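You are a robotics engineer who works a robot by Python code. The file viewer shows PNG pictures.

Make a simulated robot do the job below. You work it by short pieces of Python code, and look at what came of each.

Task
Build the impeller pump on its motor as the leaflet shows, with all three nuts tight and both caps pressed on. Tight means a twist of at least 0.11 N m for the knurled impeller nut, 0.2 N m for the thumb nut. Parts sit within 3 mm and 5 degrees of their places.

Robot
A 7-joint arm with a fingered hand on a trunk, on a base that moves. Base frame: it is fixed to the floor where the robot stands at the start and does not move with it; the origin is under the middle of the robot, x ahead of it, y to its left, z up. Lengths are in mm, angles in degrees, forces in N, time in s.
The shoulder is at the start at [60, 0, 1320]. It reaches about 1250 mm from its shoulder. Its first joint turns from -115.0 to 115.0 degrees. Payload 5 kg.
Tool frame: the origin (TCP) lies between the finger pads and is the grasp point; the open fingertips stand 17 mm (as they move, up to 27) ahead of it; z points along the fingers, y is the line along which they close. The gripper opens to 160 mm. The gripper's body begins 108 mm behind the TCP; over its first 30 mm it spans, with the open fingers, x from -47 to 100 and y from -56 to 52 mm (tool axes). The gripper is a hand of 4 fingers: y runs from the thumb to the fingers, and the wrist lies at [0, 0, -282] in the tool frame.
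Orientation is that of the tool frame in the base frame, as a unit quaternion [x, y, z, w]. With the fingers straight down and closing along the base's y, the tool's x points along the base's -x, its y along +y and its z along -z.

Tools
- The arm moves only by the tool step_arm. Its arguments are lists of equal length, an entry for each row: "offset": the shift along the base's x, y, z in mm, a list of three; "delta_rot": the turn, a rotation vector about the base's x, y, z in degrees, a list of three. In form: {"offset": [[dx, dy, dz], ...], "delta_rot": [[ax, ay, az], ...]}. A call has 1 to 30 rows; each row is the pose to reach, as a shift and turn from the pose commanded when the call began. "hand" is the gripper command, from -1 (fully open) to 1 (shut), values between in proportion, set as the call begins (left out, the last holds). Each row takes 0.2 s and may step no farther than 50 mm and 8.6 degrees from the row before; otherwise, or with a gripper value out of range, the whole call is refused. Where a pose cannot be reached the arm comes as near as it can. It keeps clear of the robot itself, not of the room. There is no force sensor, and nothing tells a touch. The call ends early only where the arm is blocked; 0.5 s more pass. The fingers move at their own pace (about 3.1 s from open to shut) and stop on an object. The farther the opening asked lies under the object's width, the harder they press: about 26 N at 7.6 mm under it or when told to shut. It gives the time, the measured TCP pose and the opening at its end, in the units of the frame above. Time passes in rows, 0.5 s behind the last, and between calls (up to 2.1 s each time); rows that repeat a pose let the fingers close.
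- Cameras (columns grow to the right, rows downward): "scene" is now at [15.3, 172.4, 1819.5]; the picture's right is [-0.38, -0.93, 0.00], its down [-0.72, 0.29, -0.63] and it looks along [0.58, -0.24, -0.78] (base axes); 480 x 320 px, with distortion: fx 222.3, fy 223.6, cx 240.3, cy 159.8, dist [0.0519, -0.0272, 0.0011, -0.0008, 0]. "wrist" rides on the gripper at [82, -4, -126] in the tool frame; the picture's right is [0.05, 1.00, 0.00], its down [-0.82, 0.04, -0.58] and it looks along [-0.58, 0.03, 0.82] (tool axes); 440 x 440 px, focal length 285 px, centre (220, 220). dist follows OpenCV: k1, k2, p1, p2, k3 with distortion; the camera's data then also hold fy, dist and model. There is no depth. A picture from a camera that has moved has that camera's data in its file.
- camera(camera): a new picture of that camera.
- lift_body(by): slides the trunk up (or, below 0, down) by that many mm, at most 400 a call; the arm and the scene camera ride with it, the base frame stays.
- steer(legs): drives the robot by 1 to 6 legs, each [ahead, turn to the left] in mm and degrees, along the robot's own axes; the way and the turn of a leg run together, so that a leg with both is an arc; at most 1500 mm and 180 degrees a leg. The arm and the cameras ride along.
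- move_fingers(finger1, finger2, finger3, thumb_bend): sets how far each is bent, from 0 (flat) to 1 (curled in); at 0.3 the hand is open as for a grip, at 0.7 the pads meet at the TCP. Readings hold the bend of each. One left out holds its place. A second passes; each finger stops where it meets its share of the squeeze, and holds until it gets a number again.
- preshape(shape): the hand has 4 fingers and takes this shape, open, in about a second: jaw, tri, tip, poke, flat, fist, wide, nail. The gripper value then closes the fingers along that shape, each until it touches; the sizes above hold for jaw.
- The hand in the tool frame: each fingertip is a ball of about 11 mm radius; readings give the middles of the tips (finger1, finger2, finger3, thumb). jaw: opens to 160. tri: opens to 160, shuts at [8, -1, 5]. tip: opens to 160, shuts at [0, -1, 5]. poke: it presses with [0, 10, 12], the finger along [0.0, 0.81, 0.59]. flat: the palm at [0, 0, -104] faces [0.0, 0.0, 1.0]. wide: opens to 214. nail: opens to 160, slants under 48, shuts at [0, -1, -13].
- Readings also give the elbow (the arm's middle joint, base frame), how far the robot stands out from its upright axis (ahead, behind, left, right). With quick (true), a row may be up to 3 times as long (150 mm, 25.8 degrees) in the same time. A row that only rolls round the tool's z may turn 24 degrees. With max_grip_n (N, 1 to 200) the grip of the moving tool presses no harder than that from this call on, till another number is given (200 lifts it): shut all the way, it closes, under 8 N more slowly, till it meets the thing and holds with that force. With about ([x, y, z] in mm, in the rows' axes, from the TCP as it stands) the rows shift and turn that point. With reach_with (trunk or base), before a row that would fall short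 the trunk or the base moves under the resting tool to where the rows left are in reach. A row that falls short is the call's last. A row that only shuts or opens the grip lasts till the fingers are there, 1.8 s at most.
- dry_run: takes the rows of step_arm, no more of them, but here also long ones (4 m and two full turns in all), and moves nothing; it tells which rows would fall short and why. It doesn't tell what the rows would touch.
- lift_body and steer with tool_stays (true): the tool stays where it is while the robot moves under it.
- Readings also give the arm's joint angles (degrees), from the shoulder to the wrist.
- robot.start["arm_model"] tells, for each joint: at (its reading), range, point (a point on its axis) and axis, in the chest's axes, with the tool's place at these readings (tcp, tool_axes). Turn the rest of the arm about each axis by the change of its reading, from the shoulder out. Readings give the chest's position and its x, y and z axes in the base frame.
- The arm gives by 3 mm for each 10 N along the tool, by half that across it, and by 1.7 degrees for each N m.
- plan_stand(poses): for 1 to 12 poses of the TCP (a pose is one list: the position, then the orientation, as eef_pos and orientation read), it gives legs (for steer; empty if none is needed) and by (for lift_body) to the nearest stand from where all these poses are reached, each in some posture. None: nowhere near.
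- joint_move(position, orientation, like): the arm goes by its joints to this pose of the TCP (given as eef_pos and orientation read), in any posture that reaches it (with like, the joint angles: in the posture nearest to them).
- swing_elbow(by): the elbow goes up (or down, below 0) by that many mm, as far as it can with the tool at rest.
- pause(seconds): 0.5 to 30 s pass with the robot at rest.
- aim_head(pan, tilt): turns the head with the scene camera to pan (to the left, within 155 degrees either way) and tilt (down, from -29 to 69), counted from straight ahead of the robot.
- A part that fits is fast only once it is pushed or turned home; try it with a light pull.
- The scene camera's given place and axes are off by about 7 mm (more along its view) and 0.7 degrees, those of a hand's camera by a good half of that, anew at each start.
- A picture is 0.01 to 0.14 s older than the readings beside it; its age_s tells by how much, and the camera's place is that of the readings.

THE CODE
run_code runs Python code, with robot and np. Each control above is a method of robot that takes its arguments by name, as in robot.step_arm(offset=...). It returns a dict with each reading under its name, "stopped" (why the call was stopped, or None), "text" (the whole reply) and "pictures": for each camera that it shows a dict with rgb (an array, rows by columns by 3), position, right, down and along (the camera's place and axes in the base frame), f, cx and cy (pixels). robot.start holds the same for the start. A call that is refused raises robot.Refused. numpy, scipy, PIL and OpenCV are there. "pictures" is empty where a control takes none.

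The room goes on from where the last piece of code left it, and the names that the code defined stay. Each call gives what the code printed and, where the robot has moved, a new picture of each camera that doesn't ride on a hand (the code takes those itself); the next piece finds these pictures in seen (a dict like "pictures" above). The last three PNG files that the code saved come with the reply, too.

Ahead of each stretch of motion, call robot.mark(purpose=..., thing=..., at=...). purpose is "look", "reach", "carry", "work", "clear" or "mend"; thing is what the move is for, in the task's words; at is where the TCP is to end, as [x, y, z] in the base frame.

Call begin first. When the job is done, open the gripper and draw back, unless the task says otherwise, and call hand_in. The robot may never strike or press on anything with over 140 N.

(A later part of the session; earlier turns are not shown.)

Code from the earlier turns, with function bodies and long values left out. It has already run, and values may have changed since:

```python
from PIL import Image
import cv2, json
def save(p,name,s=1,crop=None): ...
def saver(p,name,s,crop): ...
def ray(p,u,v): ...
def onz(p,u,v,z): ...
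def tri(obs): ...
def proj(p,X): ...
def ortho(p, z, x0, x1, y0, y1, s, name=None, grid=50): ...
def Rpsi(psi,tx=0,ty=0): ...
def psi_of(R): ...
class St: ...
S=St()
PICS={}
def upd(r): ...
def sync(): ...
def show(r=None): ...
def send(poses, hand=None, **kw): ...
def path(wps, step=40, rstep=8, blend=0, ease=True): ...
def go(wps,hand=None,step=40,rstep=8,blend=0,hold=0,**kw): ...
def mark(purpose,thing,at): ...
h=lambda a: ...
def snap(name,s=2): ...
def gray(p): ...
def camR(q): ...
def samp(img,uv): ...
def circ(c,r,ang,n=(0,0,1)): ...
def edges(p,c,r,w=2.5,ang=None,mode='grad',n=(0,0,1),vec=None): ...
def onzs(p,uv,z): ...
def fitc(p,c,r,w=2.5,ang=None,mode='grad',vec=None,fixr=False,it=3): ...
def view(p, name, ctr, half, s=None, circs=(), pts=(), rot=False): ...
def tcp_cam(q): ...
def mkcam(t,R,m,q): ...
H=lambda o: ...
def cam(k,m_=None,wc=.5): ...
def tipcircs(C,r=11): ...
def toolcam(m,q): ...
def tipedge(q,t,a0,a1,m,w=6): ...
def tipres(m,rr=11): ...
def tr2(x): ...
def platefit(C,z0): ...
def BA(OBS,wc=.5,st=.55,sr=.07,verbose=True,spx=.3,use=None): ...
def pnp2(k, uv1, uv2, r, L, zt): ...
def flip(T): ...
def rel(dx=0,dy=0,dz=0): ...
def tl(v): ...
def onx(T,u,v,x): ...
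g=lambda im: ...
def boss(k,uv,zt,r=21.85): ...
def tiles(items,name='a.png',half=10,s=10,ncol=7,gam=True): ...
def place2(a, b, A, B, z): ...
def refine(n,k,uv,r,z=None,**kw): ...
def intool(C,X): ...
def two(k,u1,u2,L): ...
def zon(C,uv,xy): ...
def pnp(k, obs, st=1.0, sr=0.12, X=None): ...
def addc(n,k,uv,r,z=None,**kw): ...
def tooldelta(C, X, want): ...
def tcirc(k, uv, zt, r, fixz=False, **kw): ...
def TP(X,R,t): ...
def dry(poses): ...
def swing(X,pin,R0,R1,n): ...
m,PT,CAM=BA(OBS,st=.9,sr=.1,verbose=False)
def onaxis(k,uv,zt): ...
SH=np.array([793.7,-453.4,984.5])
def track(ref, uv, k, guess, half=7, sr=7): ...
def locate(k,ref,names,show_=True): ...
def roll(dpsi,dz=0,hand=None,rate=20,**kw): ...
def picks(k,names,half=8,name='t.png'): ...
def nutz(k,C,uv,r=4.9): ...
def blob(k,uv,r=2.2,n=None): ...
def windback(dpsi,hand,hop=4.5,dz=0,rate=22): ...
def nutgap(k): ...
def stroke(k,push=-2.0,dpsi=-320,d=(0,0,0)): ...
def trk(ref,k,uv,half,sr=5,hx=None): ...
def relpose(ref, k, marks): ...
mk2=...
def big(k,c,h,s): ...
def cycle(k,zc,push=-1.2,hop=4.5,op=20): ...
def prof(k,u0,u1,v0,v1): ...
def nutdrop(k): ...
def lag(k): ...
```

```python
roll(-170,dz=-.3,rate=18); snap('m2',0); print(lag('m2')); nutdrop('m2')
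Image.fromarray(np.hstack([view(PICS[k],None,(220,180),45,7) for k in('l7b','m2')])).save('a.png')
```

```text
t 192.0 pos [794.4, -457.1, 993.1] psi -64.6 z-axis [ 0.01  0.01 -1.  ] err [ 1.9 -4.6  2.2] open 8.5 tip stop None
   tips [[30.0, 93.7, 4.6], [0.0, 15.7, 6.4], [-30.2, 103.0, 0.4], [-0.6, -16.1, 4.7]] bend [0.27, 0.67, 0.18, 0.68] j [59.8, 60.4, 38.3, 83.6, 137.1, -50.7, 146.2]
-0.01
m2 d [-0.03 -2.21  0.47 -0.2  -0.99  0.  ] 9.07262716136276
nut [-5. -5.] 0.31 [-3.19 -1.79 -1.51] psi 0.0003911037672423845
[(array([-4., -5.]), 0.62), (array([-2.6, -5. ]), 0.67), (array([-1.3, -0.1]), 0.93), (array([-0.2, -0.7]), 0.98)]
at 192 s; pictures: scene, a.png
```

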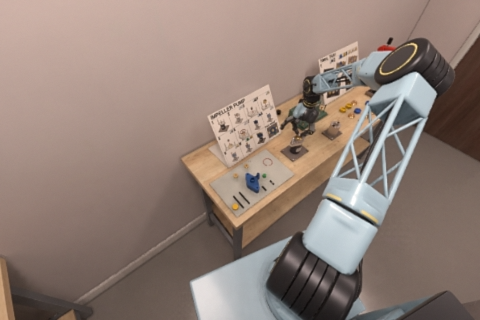

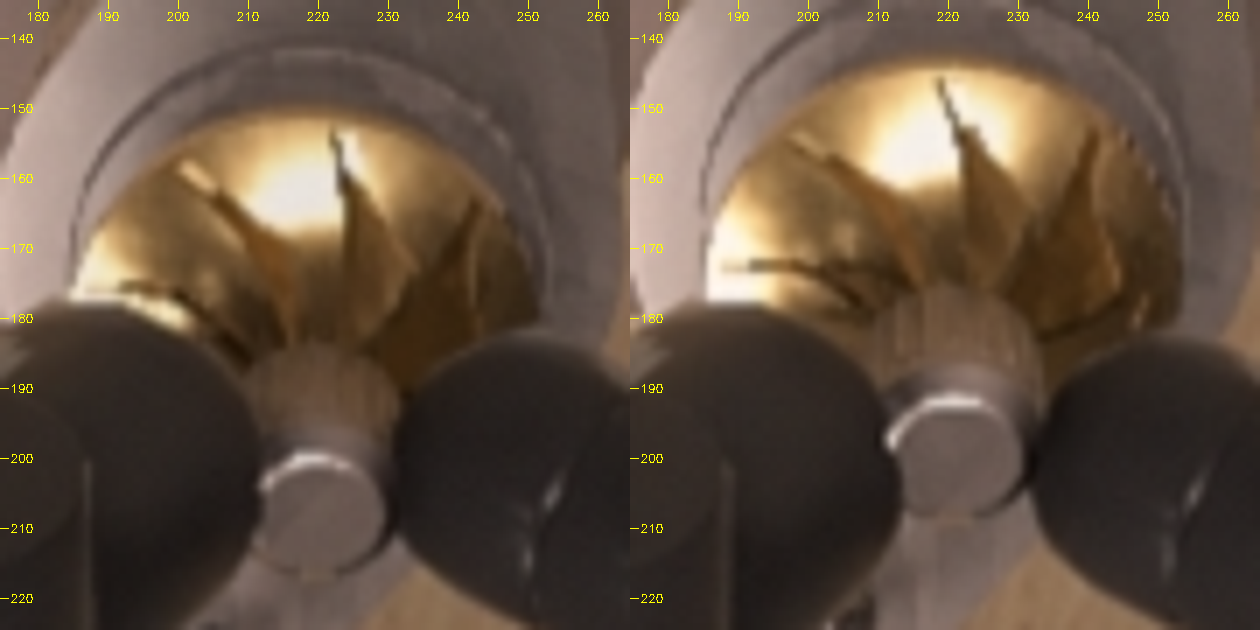

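```python
_trk=trk
def trk(ref,k,uv,half,sr=13,hx=None): return _trk(ref,k,uv,half,sr,hx)
nutdrop('m2'); nutdrop('l7b'); print(CAM['m2']['tcp'],CAM['l2']['tcp'],intool(CAM['m2'],SH),intool(CAM['l2'],SH),intool(CAM['l7b'],SH))
print(zon(CAM['l2'],(221.7,209.3),SH))
```

```text
m2 d [ 2.22 -3.04  0.5  -0.11 -0.27  0.03] 0.33994419489933136
nut [-1.2 -9.2] 0.97 [-0.06 -0.04 -2.65] psi 0.028505157788586644
[(array([-1.6, -6.5]), 0.9), (array([-2.4, -7.9]), 0.78), (array([-1.3, -0.1]), 0.93), (array([-0.2, -0.7]), 0.98)]
l7b d [ 0.46  1.47  0.41 -0.1   0.09  0.55] 0.27903657761984846
nut [-2.1 -0.8] 0.95 [ 0.04  0.02 -2.02] psi 0.5502904714000181
[(array([-1.6,  1.6]), 0.94), (array([-2.7, -0.1]), 0.8), (array([-1.9,  0.7]), 0.92), (array([-2. , -0.4]), 0.99)]
[ 795.32 -455.57  993.16] [ 793.1  -452.53  992.66] [ 2.64 -0.64  8.65] [-1.08  0.1   8.15] [-2.2  -0.95  8.55]
[ 793.9  -453.28  993.54]
at 192 s; pictures: none, as the robot has not moved
```

```python
windback(320,H(20),hop=4.5,dz=992.2-S.cp[2]); snap('m3',0)
print(S.cp,tcirc('m3',(220.5,205),1.8,4.9,True)); save(PICS['m3'],'a.png',5,(170,140,270,230))
```

```text
t 198.0 pos [795.1, -454.8, 993.3] psi -104.2 z-axis [ 0.  0. -1.] err [ 2.6 -2.3  1.1] open 19.1 tip stop None
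   tips [[29.3, 125.7, -15.1], [0.2, 21.3, 6.8], [-30.0, 125.2, -15.3], [0.0, -23.0, 3.6]] bend [0.01, 0.65, 0.01, 0.65] j [74.3, 81.0, 73.9, 83.7, 101.4, -75.1, -159.2]
[ 792.5  -452.54  992.2 ] (array([-0.33, -0.39,  1.8 ]), np.float64(5.01), 0.07, array([220.23, 205.34]))
at 198 s; pictures: scene, a.png
```

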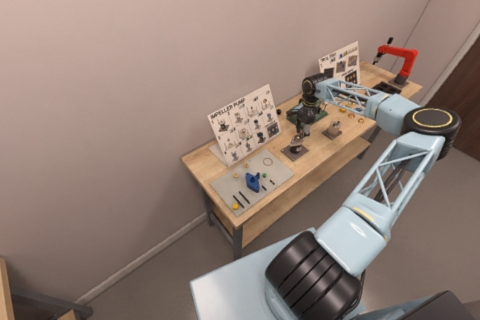

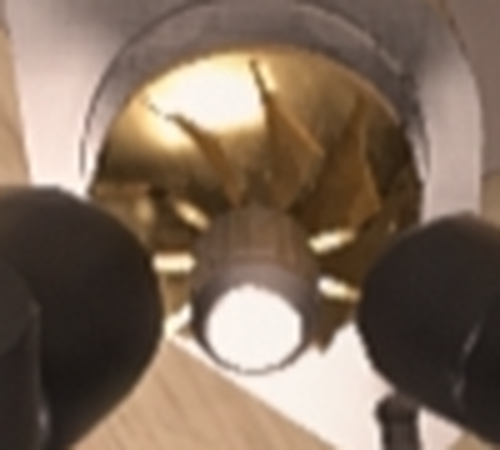

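```python
send([(S.cp,S.cR)],hand=1); snap('m4',0); print(lag('m4'))
roll(-150,dz=-.7,rate=18); snap('m5',0); print(lag('m5'))
Image.fromarray(np.hstack([view(PICS[k],None,(220,180),45,7) for k in('m4','m5')])).save('a.png')
```

```text
0.01
t 201.7 pos [795.1, -455.1, 993.7] psi 105.9 z-axis [-0.01 -0.01 -1.  ] err [ 2.6 -2.6  2.2] open 9.5 tip stop None
   tips [[29.5, 94.1, 4.2], [0.1, 16.9, 7.2], [-30.1, 95.2, 4.0], [-0.1, -16.3, 2.6]] bend [0.27, 0.67, 0.27, 0.67] j [70.5, 73.0, 62.7, 83.6, 111.2, -66.8, -11.3]
0.34
at 202 s; pictures: scene, a.png
```

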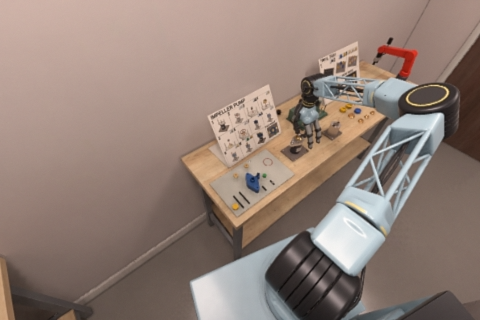

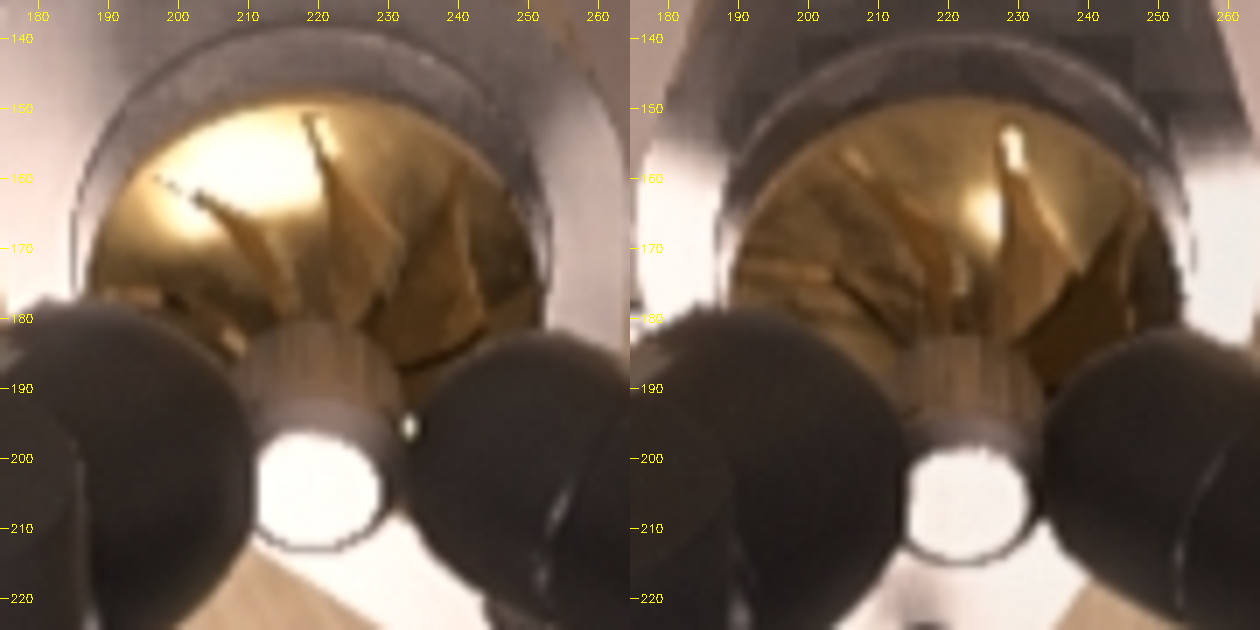

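```python
roll(-170,dz=0,rate=18); snap('m6',0); print(lag('m6')); nutdrop('m6')
Image.fromarray(np.hstack([view(PICS[k],None,(220,180),45,7) for k in('m2','m6')])).save('a.png')
```

```text
t 204.4 pos [798.0, -459.8, 998.2] psi -65.1 z-axis [ 0.01 -0.   -1.  ] err [ 5.5 -7.3  6.7] open 9.6 tip stop None
   tips [[29.5, 94.1, 4.2], [0.6, 9.0, 3.1], [-30.1, 95.2, 4.0], [0.1, -11.8, 0.9]] bend [0.27, 0.71, 0.27, 0.68] j [59.8, 60.6, 39.0, 82.9, 136.0, -51.9, 147.5]
-0.63
m6 d [ 0.64 -4.91  2.98 -1.3  -1.18 -0.42] 21.297065720798855
nut [  3.9 -11.6] 0.21 [ 0.32  0.2  -0.92] psi -0.4297376858554003
[(array([ -7.3, -12.9]), 0.68), (array([ -1.9, -12.8]), 0.74), (array([-13. ,  10.6]), 0.77), (array([-8.8,  3.1]), 0.93)]
at 204 s; pictures: scene, a.png
```

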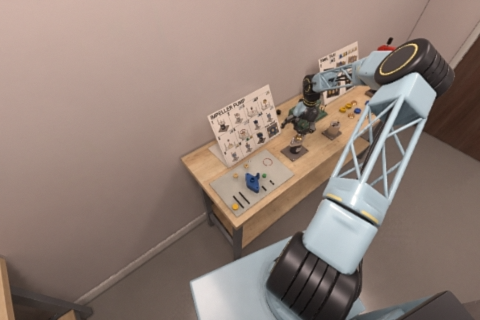

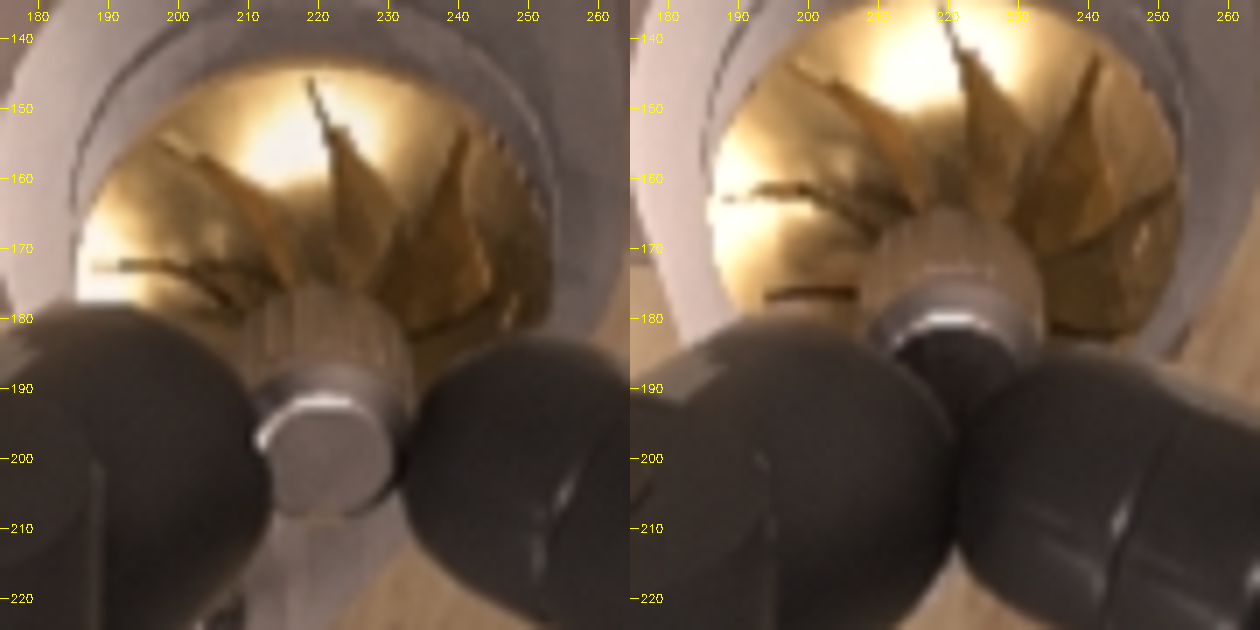

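```python
mark('clear','impeller nut',[797,-459,1000])
send([(np.array([796.3,-459,998.5]),S.cR)],hand=H(20)); show()
go([((792.6,-452.5,997),S.cR)],step=4); snap('m7',0); print(lag('m7')); nutdrop('m7')
Image.fromarray(np.hstack([view(PICS[k],None,(220,180),45,7) for k in('m2','m7')])).save('a.png')
```

```text
t 205.1 pos [798.1, -460.7, 999.2] psi -64.6 z-axis [ 0.  0. -1.] err [ 1.8 -1.7  0.7] open 11.8 tip stop None
   tips [[29.7, 94.8, 5.1], [0.4, 11.6, 4.5], [-30.4, 94.7, 5.1], [0.3, -14.4, 1.8]] bend [0.27, 0.7, 0.27, 0.67] j [59.8, 60.8, 39.1, 82.3, 136.2, -52.7, 146.6]
t 206.1 pos [795.5, -452.8, 996.3] psi -64.5 z-axis [ 0.  0. -1.] err [ 2.9 -0.3 -0.7] open 19.4 tip stop None
   tips [[29.7, 120.7, -11.3], [-0.2, 18.7, 6.5], [-30.5, 120.2, -10.1], [0.3, -20.6, 3.9]] bend [0.06, 0.66, 0.06, 0.65] j [59.8, 60.3, 39.0, 83.7, 136.0, -51.9, 147.2]
0.03
m7 d [ 1.59 -0.01  4.4  -0.54  0.47  0.04] 0.44784667509003384
nut [-2.4 -7.8] 0.97 [ 0.1   0.05 -2.12] psi 0.034982347968266936
[(array([-1.8, -3.5]), 0.92), (array([-3.2, -6.3]), 0.83), (array([-6.7,  0.8]), 0.91), (array([ 4. , -0.3]), 0.94)]
at 206 s; pictures: scene, a.png
```

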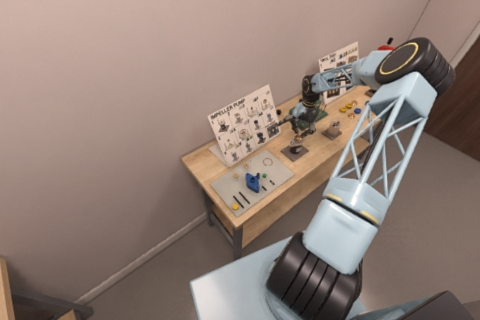

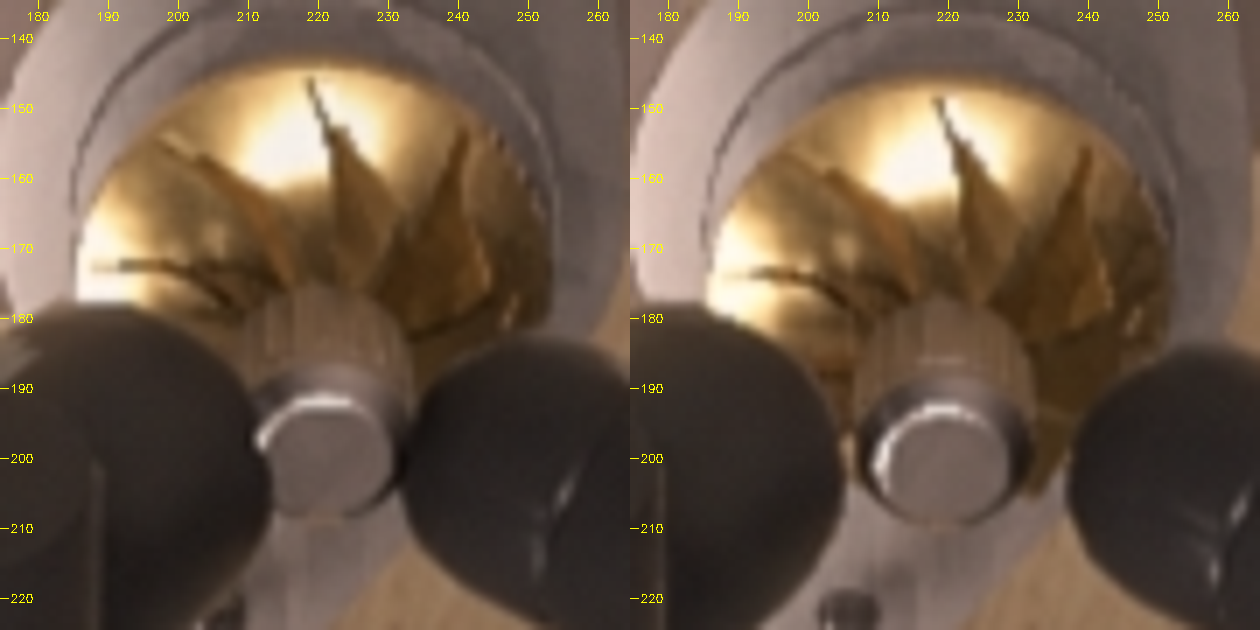

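```python
mark('reach','impeller nut',[793.7,-453.4,983.5])
go([((792,-452.8,1014),S.cR)],step=10)
r=robot.preshape(shape='nail'); upd(r)
roll(140-S.psi,hand=H(20),rate=18)
go([((791.9,-452.7,983),S.cR)],step=9)
```

```text
t 207.0 pos [791.5, -454.1, 1014.1] psi -64.4 z-axis [ 0.  0. -1.] err [-0.5 -1.3  0.1] open 18.9 tip stop None
   tips [[30.3, 125.6, -15.8], [0.3, 20.4, 5.6], [-30.2, 124.8, -14.7], [-0.4, -21.8, 4.5]] bend [0.01, 0.65, 0.01, 0.65] j [60.3, 59.0, 39.6, 84.1, 136.7, -52.9, 146.8]
t 211.0 pos [792.0, -453.9, 1014.8] psi 140.4 z-axis [-0. -0. -1.] err [ 0.  -1.1  0.8] open 22.4 nail stop None
   tips [[30.3, 125.6, -15.8], [-0.3, 20.2, -11.8], [-30.7, 123.8, -14.6], [0.1, -24.9, -13.5]] bend [0.01, 0.71, 0.02, 0.54] j [72.6, 74.5, 67.5, 84.0, 108.8, -70.3, -45.3]
t 212.5 pos [794.0, -454.3, 983.7] psi 140.0 z-axis [-0. -0. -1.] err [ 2.1 -1.6  0.7] open 19.3 nail stop None
   tips [[30.3, 125.6, -15.8], [-0.3, 20.2, -11.8], [-30.7, 123.8, -14.6], [0.5, -23.6, -13.2]] bend [0.0, 0.71, 0.02, 0.55] j [72.2, 76.6, 66.5, 83.6, 106.9, -69.0, -44.6]
at 212 s; pictures: scene
```

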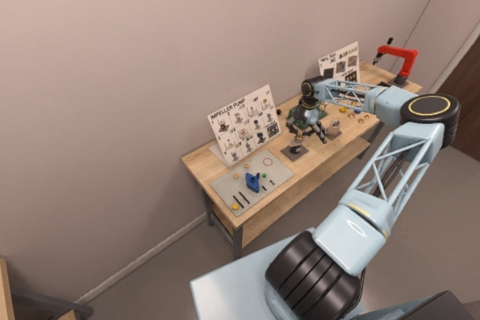

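```python
snap('n0',0); C=cam('n0'); print(C['tcp'],tcirc('n0',proj(C,np.r_[SH[:2],990.8])[0],C['tcp'][2]-990.8,4.9,True)); view(C,'a.png',(220,195),50,8)
```

```text
[ 793.11 -454.08  983.04] (array([-0.88, -0.92, -7.76]), np.float64(4.96), 0.05, array([219.16, 216.51]))
at 212 s; pictures: a.png
```

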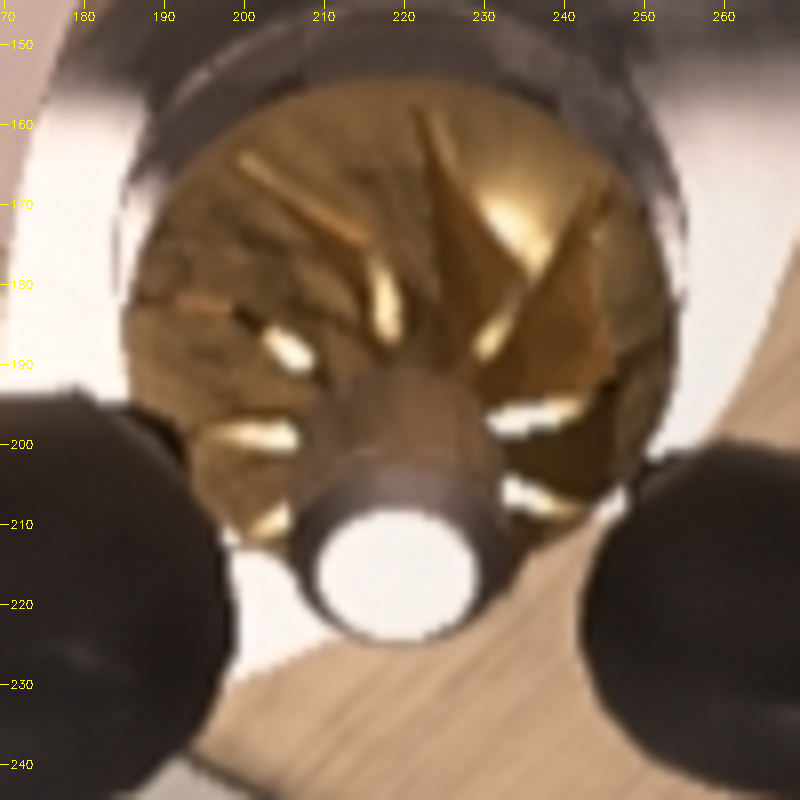

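```python
mark('work','knurled impeller nut',[SH[0],SH[1],983])
go([(S.cp,S.cR)],hand=1,max_grip_n=200)
snap('n1'); print('lag',lag('n1'))
roll(-20,rate=10)
snap('n2'); print('lag',lag('n2'))
```

```text
t 213.8 pos [793.1, -454.7, 983.8] psi 140.0 z-axis [-0. -0. -1.] err [ 1.2 -2.   0.8] open 6.1 nail stop None
   tips [[29.0, 120.0, -11.3], [0.0, 13.0, -11.1], [-30.1, 119.1, -10.7], [-0.2, -17.0, -13.6]] bend [0.06, 0.73, 0.06, 0.59] j [72.2, 76.6, 66.6, 83.6, 107.0, -69.0, -44.6]
lag -0.0
t 214.8 pos [792.2, -454.8, 984.4] psi 119.7 z-axis [ 0.  0. -1.] err [ 0.3 -2.1  1.4] open 6.0 nail stop None
   tips [[29.5, 116.7, -9.2], [-0.2, 13.6, -12.8], [-30.7, 117.0, -8.6], [0.2, -15.6, -14.0]] bend [0.08, 0.73, 0.08, 0.59] j [71.7, 75.2, 64.7, 83.7, 109.0, -67.5, -25.0]
lag -0.26
at 215 s; pictures: scene, w_n1.png, w_n2.png
```

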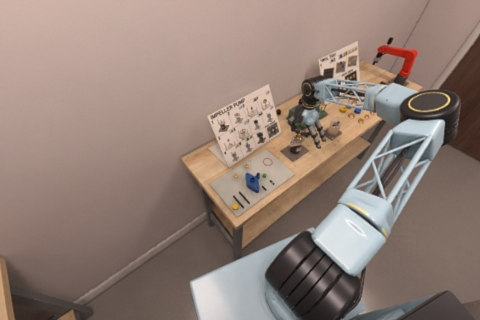

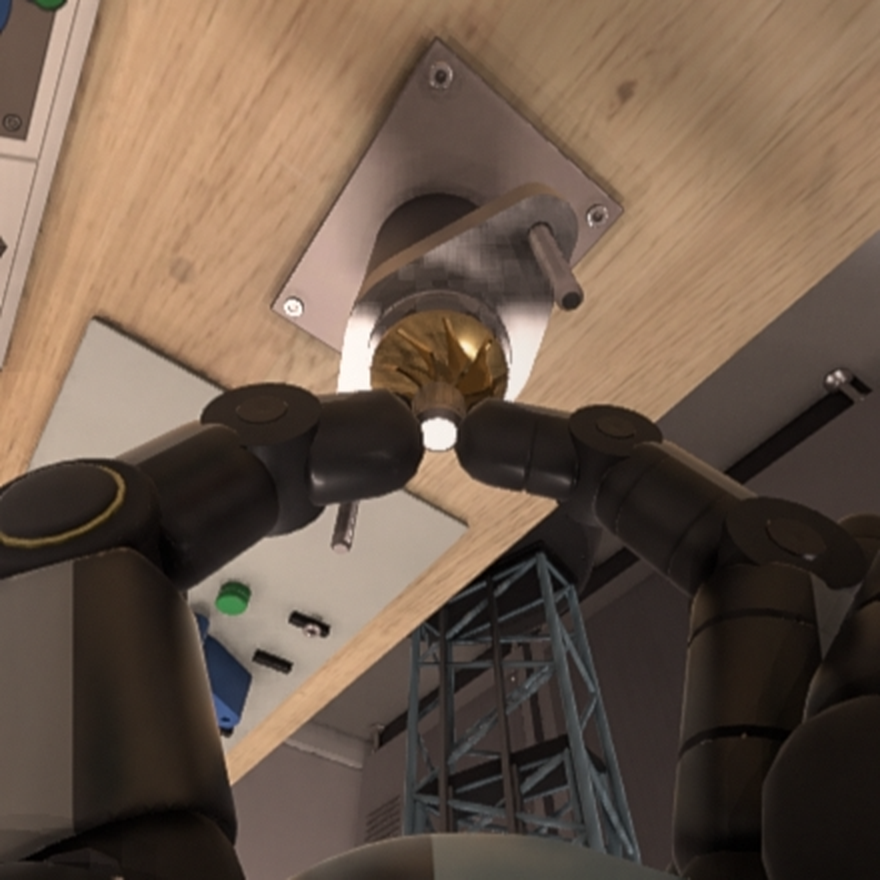

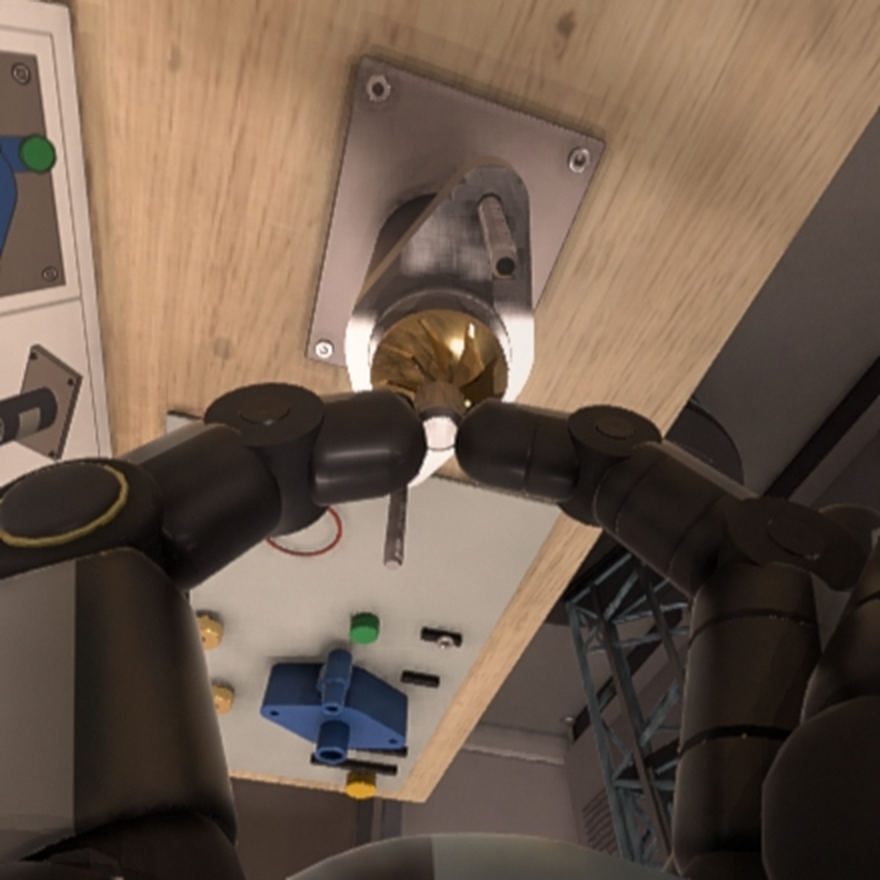

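```python
def rect(k,c,z,half=30,s=12,C=None):
    C=C or cam(k); xs=np.arange(-half,half,1/s)
    X,Y=np.meshgrid(xs,xs); P=np.stack([c[0]-Y.ravel(),c[1]-X.ravel(),np.full(X.size,z)],1)
    uv=proj(C,P).astype(np.float32).reshape(X.shape+(2,))
    return cv2.remap(np.asarray(C['rgb']).astype(np.uint8),uv[...,0],uv[...,1],cv2.INTER_CUBIC)
ims=[rect(k,SH,970,25,10) for k in ['n0','n1','n2']]
im=np.hstack(ims); im=(255*(im/255.)**.6).astype(np.uint8); Image.fromarray(im).save('a.png')
ims=[view(PICS[k],None,(220,195),40,6) for k in ['n0','n1','n2']]
im=np.hstack(ims); im=(255*(im/255.)**.6).astype(np.uint8); Image.fromarray(im).save('b.png')
print(list(PICS.keys()))
```

```text
['w0', 'a1', 'a2', 'a3', 'a4', 'a5', 'b1', 'b2', 'b3', 'b4', 'b5', 'c0', 'c1', 'c2', 'c3', 'c4', 'c5', 'c6', 'c7', 'c8', 'c9', 'd0', 'd1', 'd2', 'e0', 'e1', 'e2', 'e3', 'e4', 'e5', 'e6', 'e7', 'f0', 'f1', 'f2', 'f3', 'f4', 'f5', 'g0', 'g1', 'g2', 'g3', 'g4', 'g5', 'g6', 'h0', 'h1', 'h2', 'h3', 'h4', 'h5', 'h6', 'h7', 'h8', 'i0', 'i1', 'i2', 'i3', 'i4', 'i5', 'i6', 'i7', 'i8', 'i9', 'j0', 'j1', 'k0', 'k1', 'k2', 'k3', 'k4', 'k5', 'k6', 'k7', 'k8', 'l0', 'l1', 'l2', 'l3', 'l4a', 'l4b', 'l5', 'l6a', 'l6b', 'l7a', 'l7b', 'l8', 'm0', 'm1', 'm2', 'm3', 'm4', 'm5', 'm6', 'm7', 'n0', 'n1', 'n2']
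at 215 s; pictures: a.png, b.png
```

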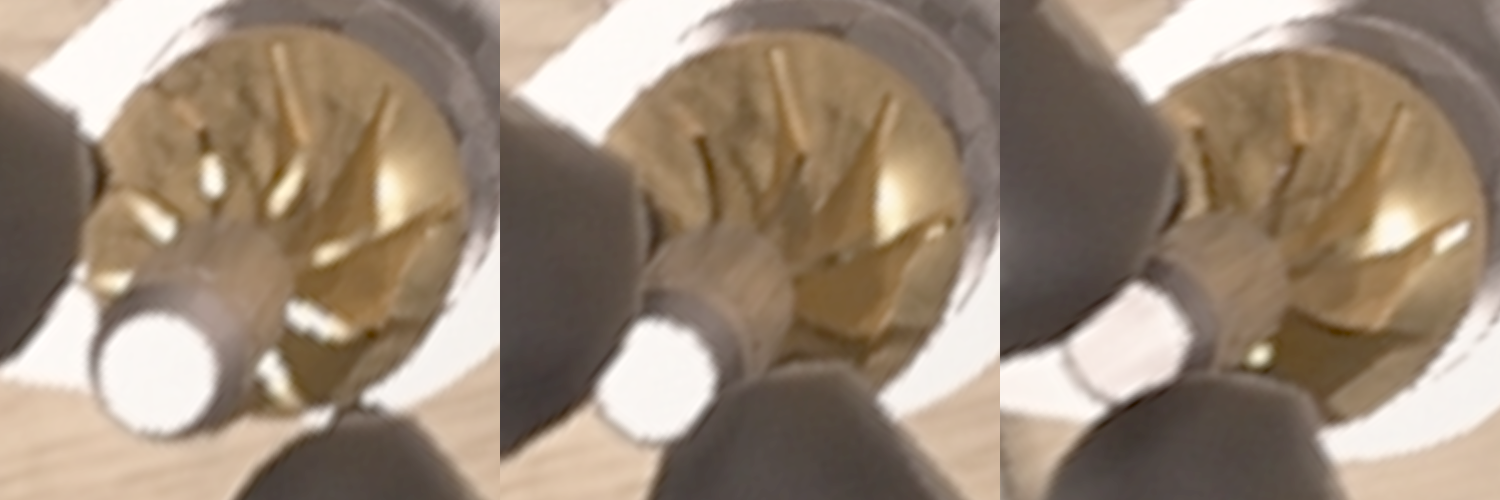

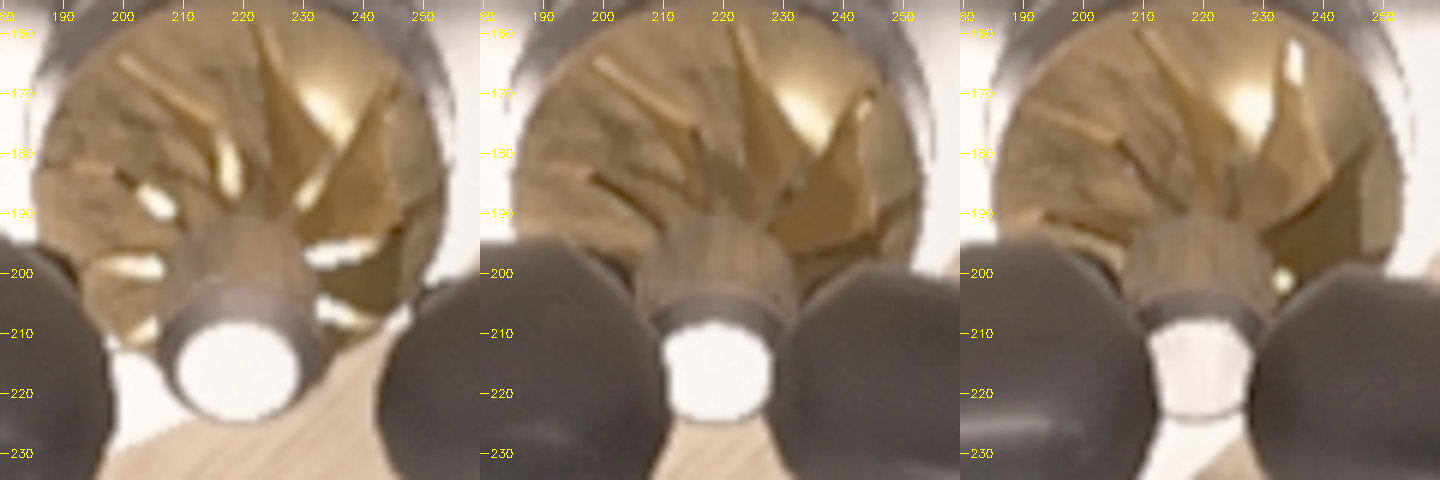

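```python
roll(-14.5,rate=8)
snap('n3',0); print('lag',lag('n3'))
mark('clear','knurled impeller nut',[SH[0],SH[1],983])
go([(S.cp,S.cR)],hand=H(22),max_grip_n=200)
snap('n4',0); print('lag',lag('n4'))
ims=[view(PICS[k],None,(220,195),40,6) for k in ['n2','n3','n4']]
im=np.hstack(ims); im=(255*(im/255.)**.6).astype(np.uint8); Image.fromarray(im).save('b.png')
save(PICS['n4'],'w_n4.png',2)
```

```text
t 215.9 pos [791.9, -454.8, 984.4] psi 105.5 z-axis [ 0.  0. -1.] err [ 0.  -2.1  1.4] open 6.1 nail stop None
   tips [[30.4, 113.9, -6.2], [-0.2, 13.6, -12.8], [-30.6, 115.2, -6.5], [-0.3, -16.6, -14.5]] bend [0.11, 0.73, 0.1, 0.59] j [71.2, 74.2, 63.3, 83.7, 110.3, -66.3, -11.2]
lag 0.07
t 217.6 pos [793.0, -455.2, 983.6] psi 105.7 z-axis [ 0. -0. -1.] err [ 1.1 -2.5  0.6] open 23.4 nail stop None
   tips [[29.1, 119.0, -10.3], [0.7, 21.4, -12.4], [-30.2, 121.0, -11.1], [-0.5, -24.5, -14.0]] bend [0.05, 0.7, 0.04, 0.55] j [71.2, 74.3, 63.3, 83.7, 110.3, -66.3, -11.2]
lag 0.24
at 218 s; pictures: scene, b.png, w_n4.png
```

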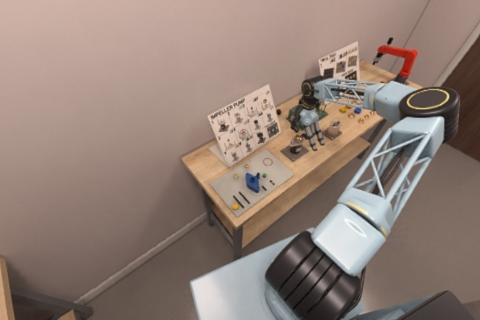

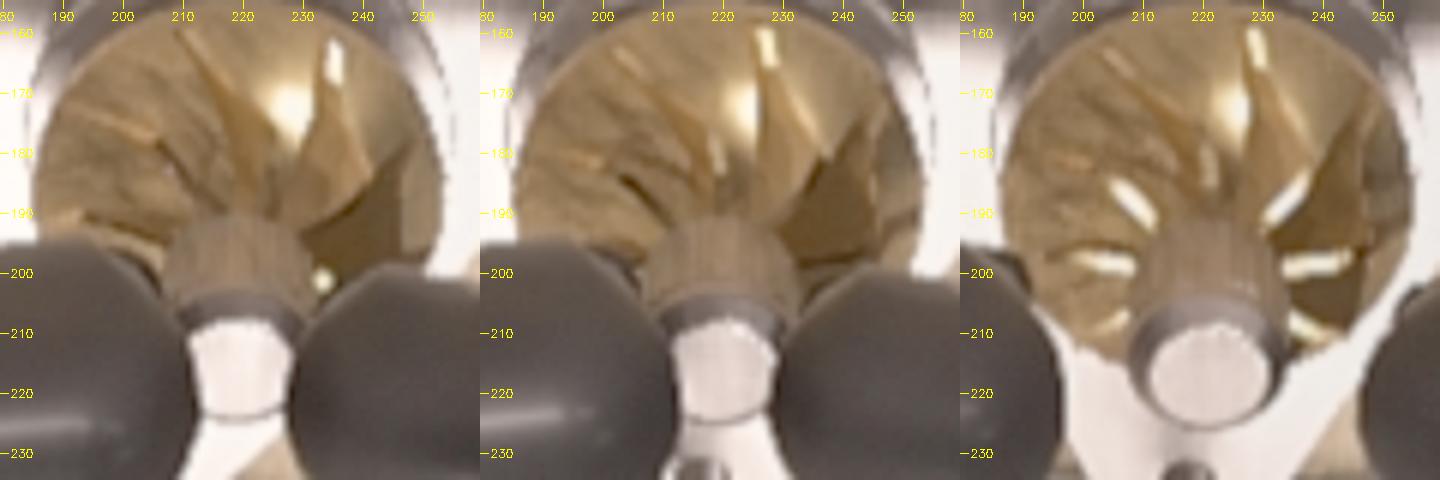

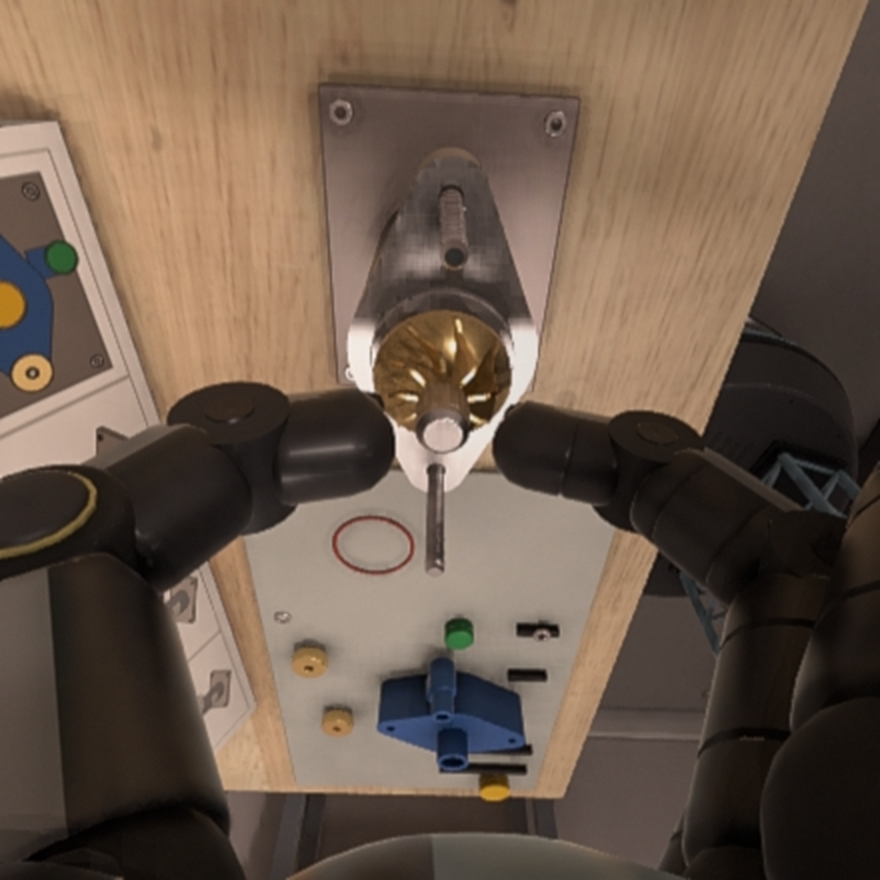

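```python
CAM['n3']=cam('n3')
marks=[((170,56),860,7),((278,62),860,7),((30,128),900,10),((168,272),857,9),((205,272),857,9),((229,316),866,9),((269,315),862,10),((155,330),869,9),((168,360),869,9),((226,378),905,10),((264,337),862,10),((247,393),868,9),((15,95),900,7),((227,128),994,6),((217,284),994,6)]
C=relpose('n3','n4',marks)
```

```text
n4 d [ 0.59  0.65 -1.11 -0.    0.01  0.16] 0.2589957496640807
at 218 s; pictures: none, as the robot has not moved
```

```python
def enh(k,ctr,half,s,lo,hi):
    a=np.asarray(PICS[k]['rgb']).astype(np.float32).mean(2)
    x0,y0=ctr[0]-half,ctr[1]-half
    c=a[y0:y0+2*half,x0:x0+2*half]; c=cv2.resize(c,None,fx=s,fy=s,interpolation=cv2.INTER_CUBIC)
    return np.clip((c-lo)/(hi-lo)*255,0,255).astype(np.uint8)
ks=['n0','n1','n2','n3','n4']
top=np.hstack([enh(k,(220,200),16,9,45,95) for k in ks]); bot=np.hstack([enh(k,(220,216),16,9,170,250) for k in ks])
Image.fromarray(np.vstack([top,bot])).save('a.png')
```

```text
at 218 s; pictures: a.png
```

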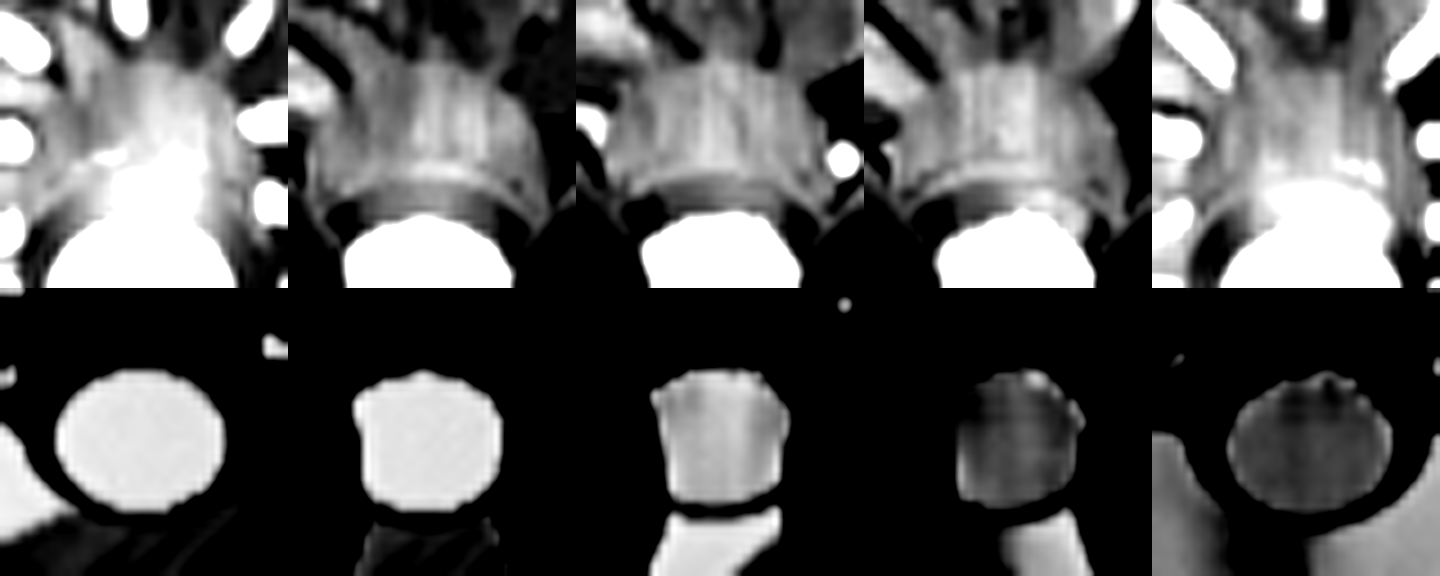

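```python
from scipy.ndimage import gaussian_filter1d, map_coordinates
def unwrap(k,ctr_uv,r=6.6,zs=(1.5,2.5,3.5,4.5,5.5)):
    T=toolcam(m,PICS[k]); c=onaxis(k,ctr_uv,-7.0)
    a=np.asarray(PICS[k]['rgb']).astype(np.float32).mean(2); an=np.radians(np.arange(-60,60.1,1))
    rows=[]
    for z in zs:
        P=np.stack([c[0]+r*np.cos(an),c[1]+r*np.sin(an),np.full(len(an),z)],1); uv=proj(T,P)
        rows.append(map_coordinates(a,[uv[:,1],uv[:,0]],order=3))
    return np.array(rows),uv,c
out=[]
U={}
for k,cu in [('n0',(219.3,216.3)),('n1',(219,216)),('n2',(219.5,215.5)),('n3',(219.7,216)),('n4',(221.2,217))]:
    R_,uv,c=unwrap(k,cu,zs=np.arange(-1.5,4.1,.5)); p=R_.mean(0); hp=p-gaussian_filter1d(p,7); U[k]=hp; print(k,np.round(c,1),uv[60])
    out.append(np.repeat(np.clip(128+40*(R_-gaussian_filter1d(R_,7,axis=1)),0,255),8,0)); out.append(np.zeros((6,121)))
Image.fromarray(np.repeat(np.vstack(out),8,1).astype(np.uint8)).save('a.png')
for a,b in [('n1','n2'),('n2','n3'),('n1','n3'),('n3','n4'),('n0','n1')]:
    res=[]
    for s in range(-45,46):
        i=np.arange(15,106); j=i+s; ok=(j>=15)&(j<106)
        res.append((round(np.corrcoef(U[a][i[ok]],U[b][j[ok]])[0,1],2),s))
    print(a,b,sorted(res)[::-1][:6],'at0',res[45])
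```

```text
n0 [-1.3 -0.8 -7. ] [219.95 193.91]
n1 [-1.1 -1.  -7. ] [219.66 193.61]
n2 [-0.8 -0.8 -7. ] [220.14 193.1 ]
n3 [-1.1 -0.6 -7. ] [220.34 193.61]
n4 [-1.7  0.1 -7. ] [221.78 194.63]
n1 n2 [(np.float64(0.84), -2), (np.float64(0.82), 22), (np.float64(0.8), 21), (np.float64(0.8), -1), (np.float64(0.79), -3), (np.float64(0.76), 23)] at0 (np.float64(0.67), 0)
n2 n3 [(np.float64(0.8), 7), (np.float64(0.79), 6), (np.float64(0.76), 8), (np.float64(0.76), -16), (np.float64(0.74), -17), (np.float64(0.7), 5)] at0 (np.float64(-0.43), 0)
n1 n3 [(np.float64(0.77), 5), (np.float64(0.77), -19), (np.float64(0.76), -18), (np.float64(0.74), 4), (np.float64(0.73), 6), (np.float64(0.72), -20)] at0 (np.float64(0.06), 0)
n3 n4 [(np.float64(0.78), 1), (np.float64(0.77), 0), (np.float64(0.74), 2), (np.float64(0.69), -1), (np.float64(0.65), 3), (np.float64(0.61), 25)] at0 (np.float64(0.77), 0)
n0 n1 [(np.float64(0.72), -5), (np.float64(0.71), -4), (np.float64(0.67), -6), (np.float64(0.64), 42), (np.float64(0.64), 41), (np.float64(0.64), 19)] at0 (np.float64(0.08), 0)
at 218 s; pictures: a.png
```

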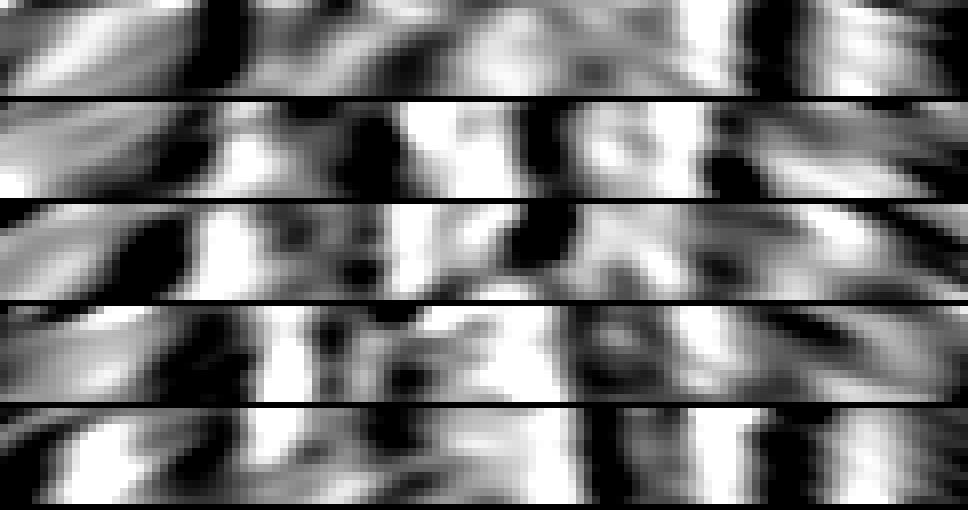

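```python
for k in ['l5','l6a','l6b','l7a','l7b','l8','m0','m1','m2','m3','m4','m5','m6','m7','n0','n1','n2','n3','n4']:
    q=PICS[k]; print(k,np.round(q['tcp'],1),'psi %.2f %.2f'%(psi_of(q['R']),psi_of(tcp_cam(q)[1])),q['tips'][1],q['tips'][3])
ims=[view(PICS[k],None,(220,200),50,3) for k in ['m0','m1','m2','m3','m4','m5','m6','m7']]
im=np.vstack([np.hstack(ims[:4]),np.hstack(ims[4:])]); im=(255*(im/255.)**.6).astype(np.uint8); Image.fromarray(im).save('b.png')
```

```text
l5 [ 793.3 -452.7  993.9] psi -64.83 -64.88 [-0.1, 14.7, 7.6] [0.1, -17.3, 4.1]
l6a [ 794.5 -452.1  994.1] psi -104.38 -104.44 [-0.2, 14.8, 6.5] [-0.5, -17.2, 3.6]
l6b [ 792.9 -452.3  992.6] psi -64.93 -64.78 [-0.2, 14.8, 6.5] [-0.5, -17.2, 3.6]
l7a [ 794.  -453.   992.9] psi -104.54 -104.44 [-0.4, 14.6, 6.3] [0.3, -18.4, 3.6]
l7b [ 792.3 -452.8  993.5] psi -64.58 -64.49 [-0.4, 14.6, 6.3] [0.4, -17.8, 4.8]
l8 [ 793.7 -452.1  993.1] psi -94.78 -94.92 [-0.4, 14.6, 6.3] [0.4, -17.8, 4.8]
m0 [ 792.  -454.4  992.5] psi -104.54 -104.60 [0.1, 16.8, 6.9] [-0.3, -16.4, 3.2]
m1 [ 793.1 -451.4  994. ] psi 105.78 105.64 [-0.2, 14.7, 6.8] [-0.3, -16.4, 3.2]
m2 [ 794.4 -457.1  993.1] psi -64.58 -64.43 [0.0, 15.7, 6.4] [-0.6, -16.1, 4.7]
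m3 [ 795.1 -454.8  993.3] psi -104.22 -104.27 [0.2, 21.3, 6.8] [0.0, -23.0, 3.6]
m4 [ 795.5 -454.8  993.4] psi -104.54 -104.43 [0.1, 16.9, 7.2] [-0.1, -18.2, 4.4]
m5 [ 795.1 -455.1  993.7] psi 105.85 105.83 [0.1, 16.9, 7.2] [-0.1, -16.3, 2.6]
m6 [ 798.  -459.8  998.2] psi -65.09 -65.17 [0.6, 9.0, 3.1] [0.1, -11.8, 0.9]
m7 [ 795.5 -452.8  996.3] psi -64.52 -64.42 [-0.2, 18.7, 6.5] [0.3, -20.6, 3.9]
n0 [ 794.  -454.3  983.7] psi 140.01 140.11 [-0.3, 20.2, -11.8] [0.5, -23.6, -13.2]
n1 [ 793.1 -454.7  983.8] psi 140.01 139.98 [0.0, 13.0, -11.1] [-0.2, -17.0, -13.6]
n2 [ 792.2 -454.8  984.4] psi 119.74 119.74 [-0.2, 13.6, -12.8] [0.2, -15.6, -14.0]
n3 [ 791.9 -454.8  984.4] psi 105.53 105.62 [-0.2, 13.6, -12.8] [-0.3, -16.6, -14.5]
n4 [ 793.  -455.2  983.6] psi 105.69 105.79 [0.7, 21.4, -12.4] [-0.5, -24.5, -14.0]
at 218 s; pictures: b.png
```

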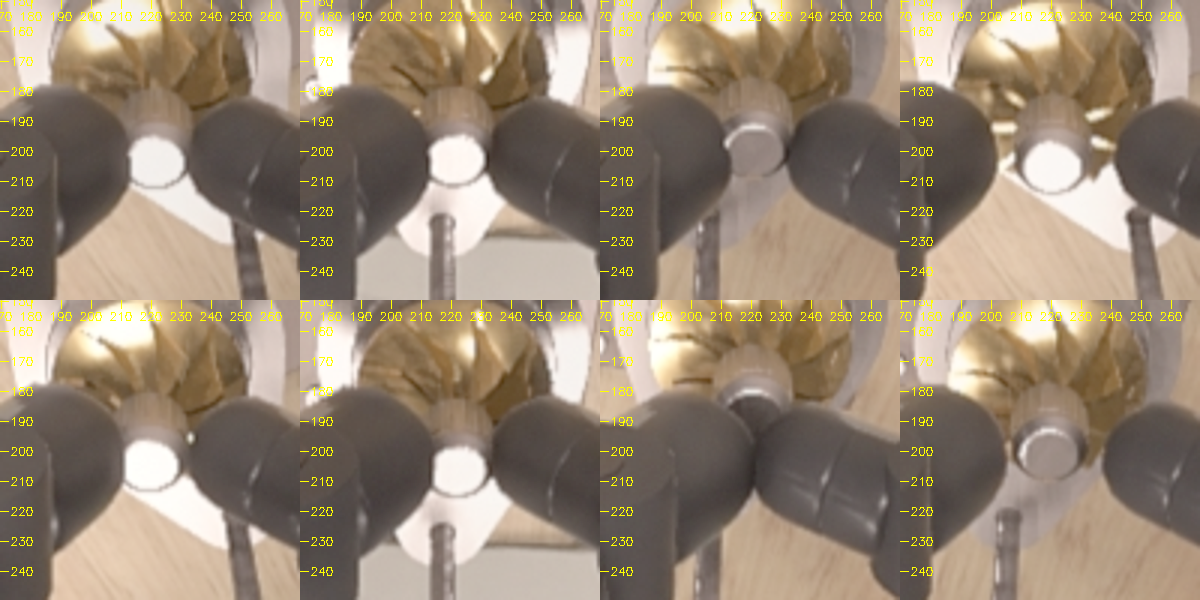

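```python
R0=Rpsi(105.5); S.psi=105.5
OR=np.array([776.4,-271.1,857.6])
mark('reach','O-ring',[OR[0],OR[1],856.5])
go([(np.array([791.9,-452.7,1014]),R0),(np.array([783,-365,1012]),R0),(np.array([OR[0]-2.3,OR[1]+.6,905]),R0),(np.array([OR[0]-2.3,OR[1]+.6,872]),R0)],hand=H(47),blend=25,step=32,max_grip_n=200)
snap('o0')
```

```text
t 220.2 pos [775.4, -271.5, 873.4] psi 105.7 z-axis [ 0. -0. -1.] err [ 1.3 -1.   1.4] open 48.2 nail stop None
   tips [[29.3, 121.6, -12.1], [-0.1, 34.6, -12.6], [-30.0, 123.7, -14.7], [0.0, -36.8, -13.3]] bend [0.03, 0.62, 0.02, 0.46] j [63.5, 76.5, 56.4, 100.1, 99.5, -55.1, 13.8]
at 220 s; pictures: scene, w_o0.png
```

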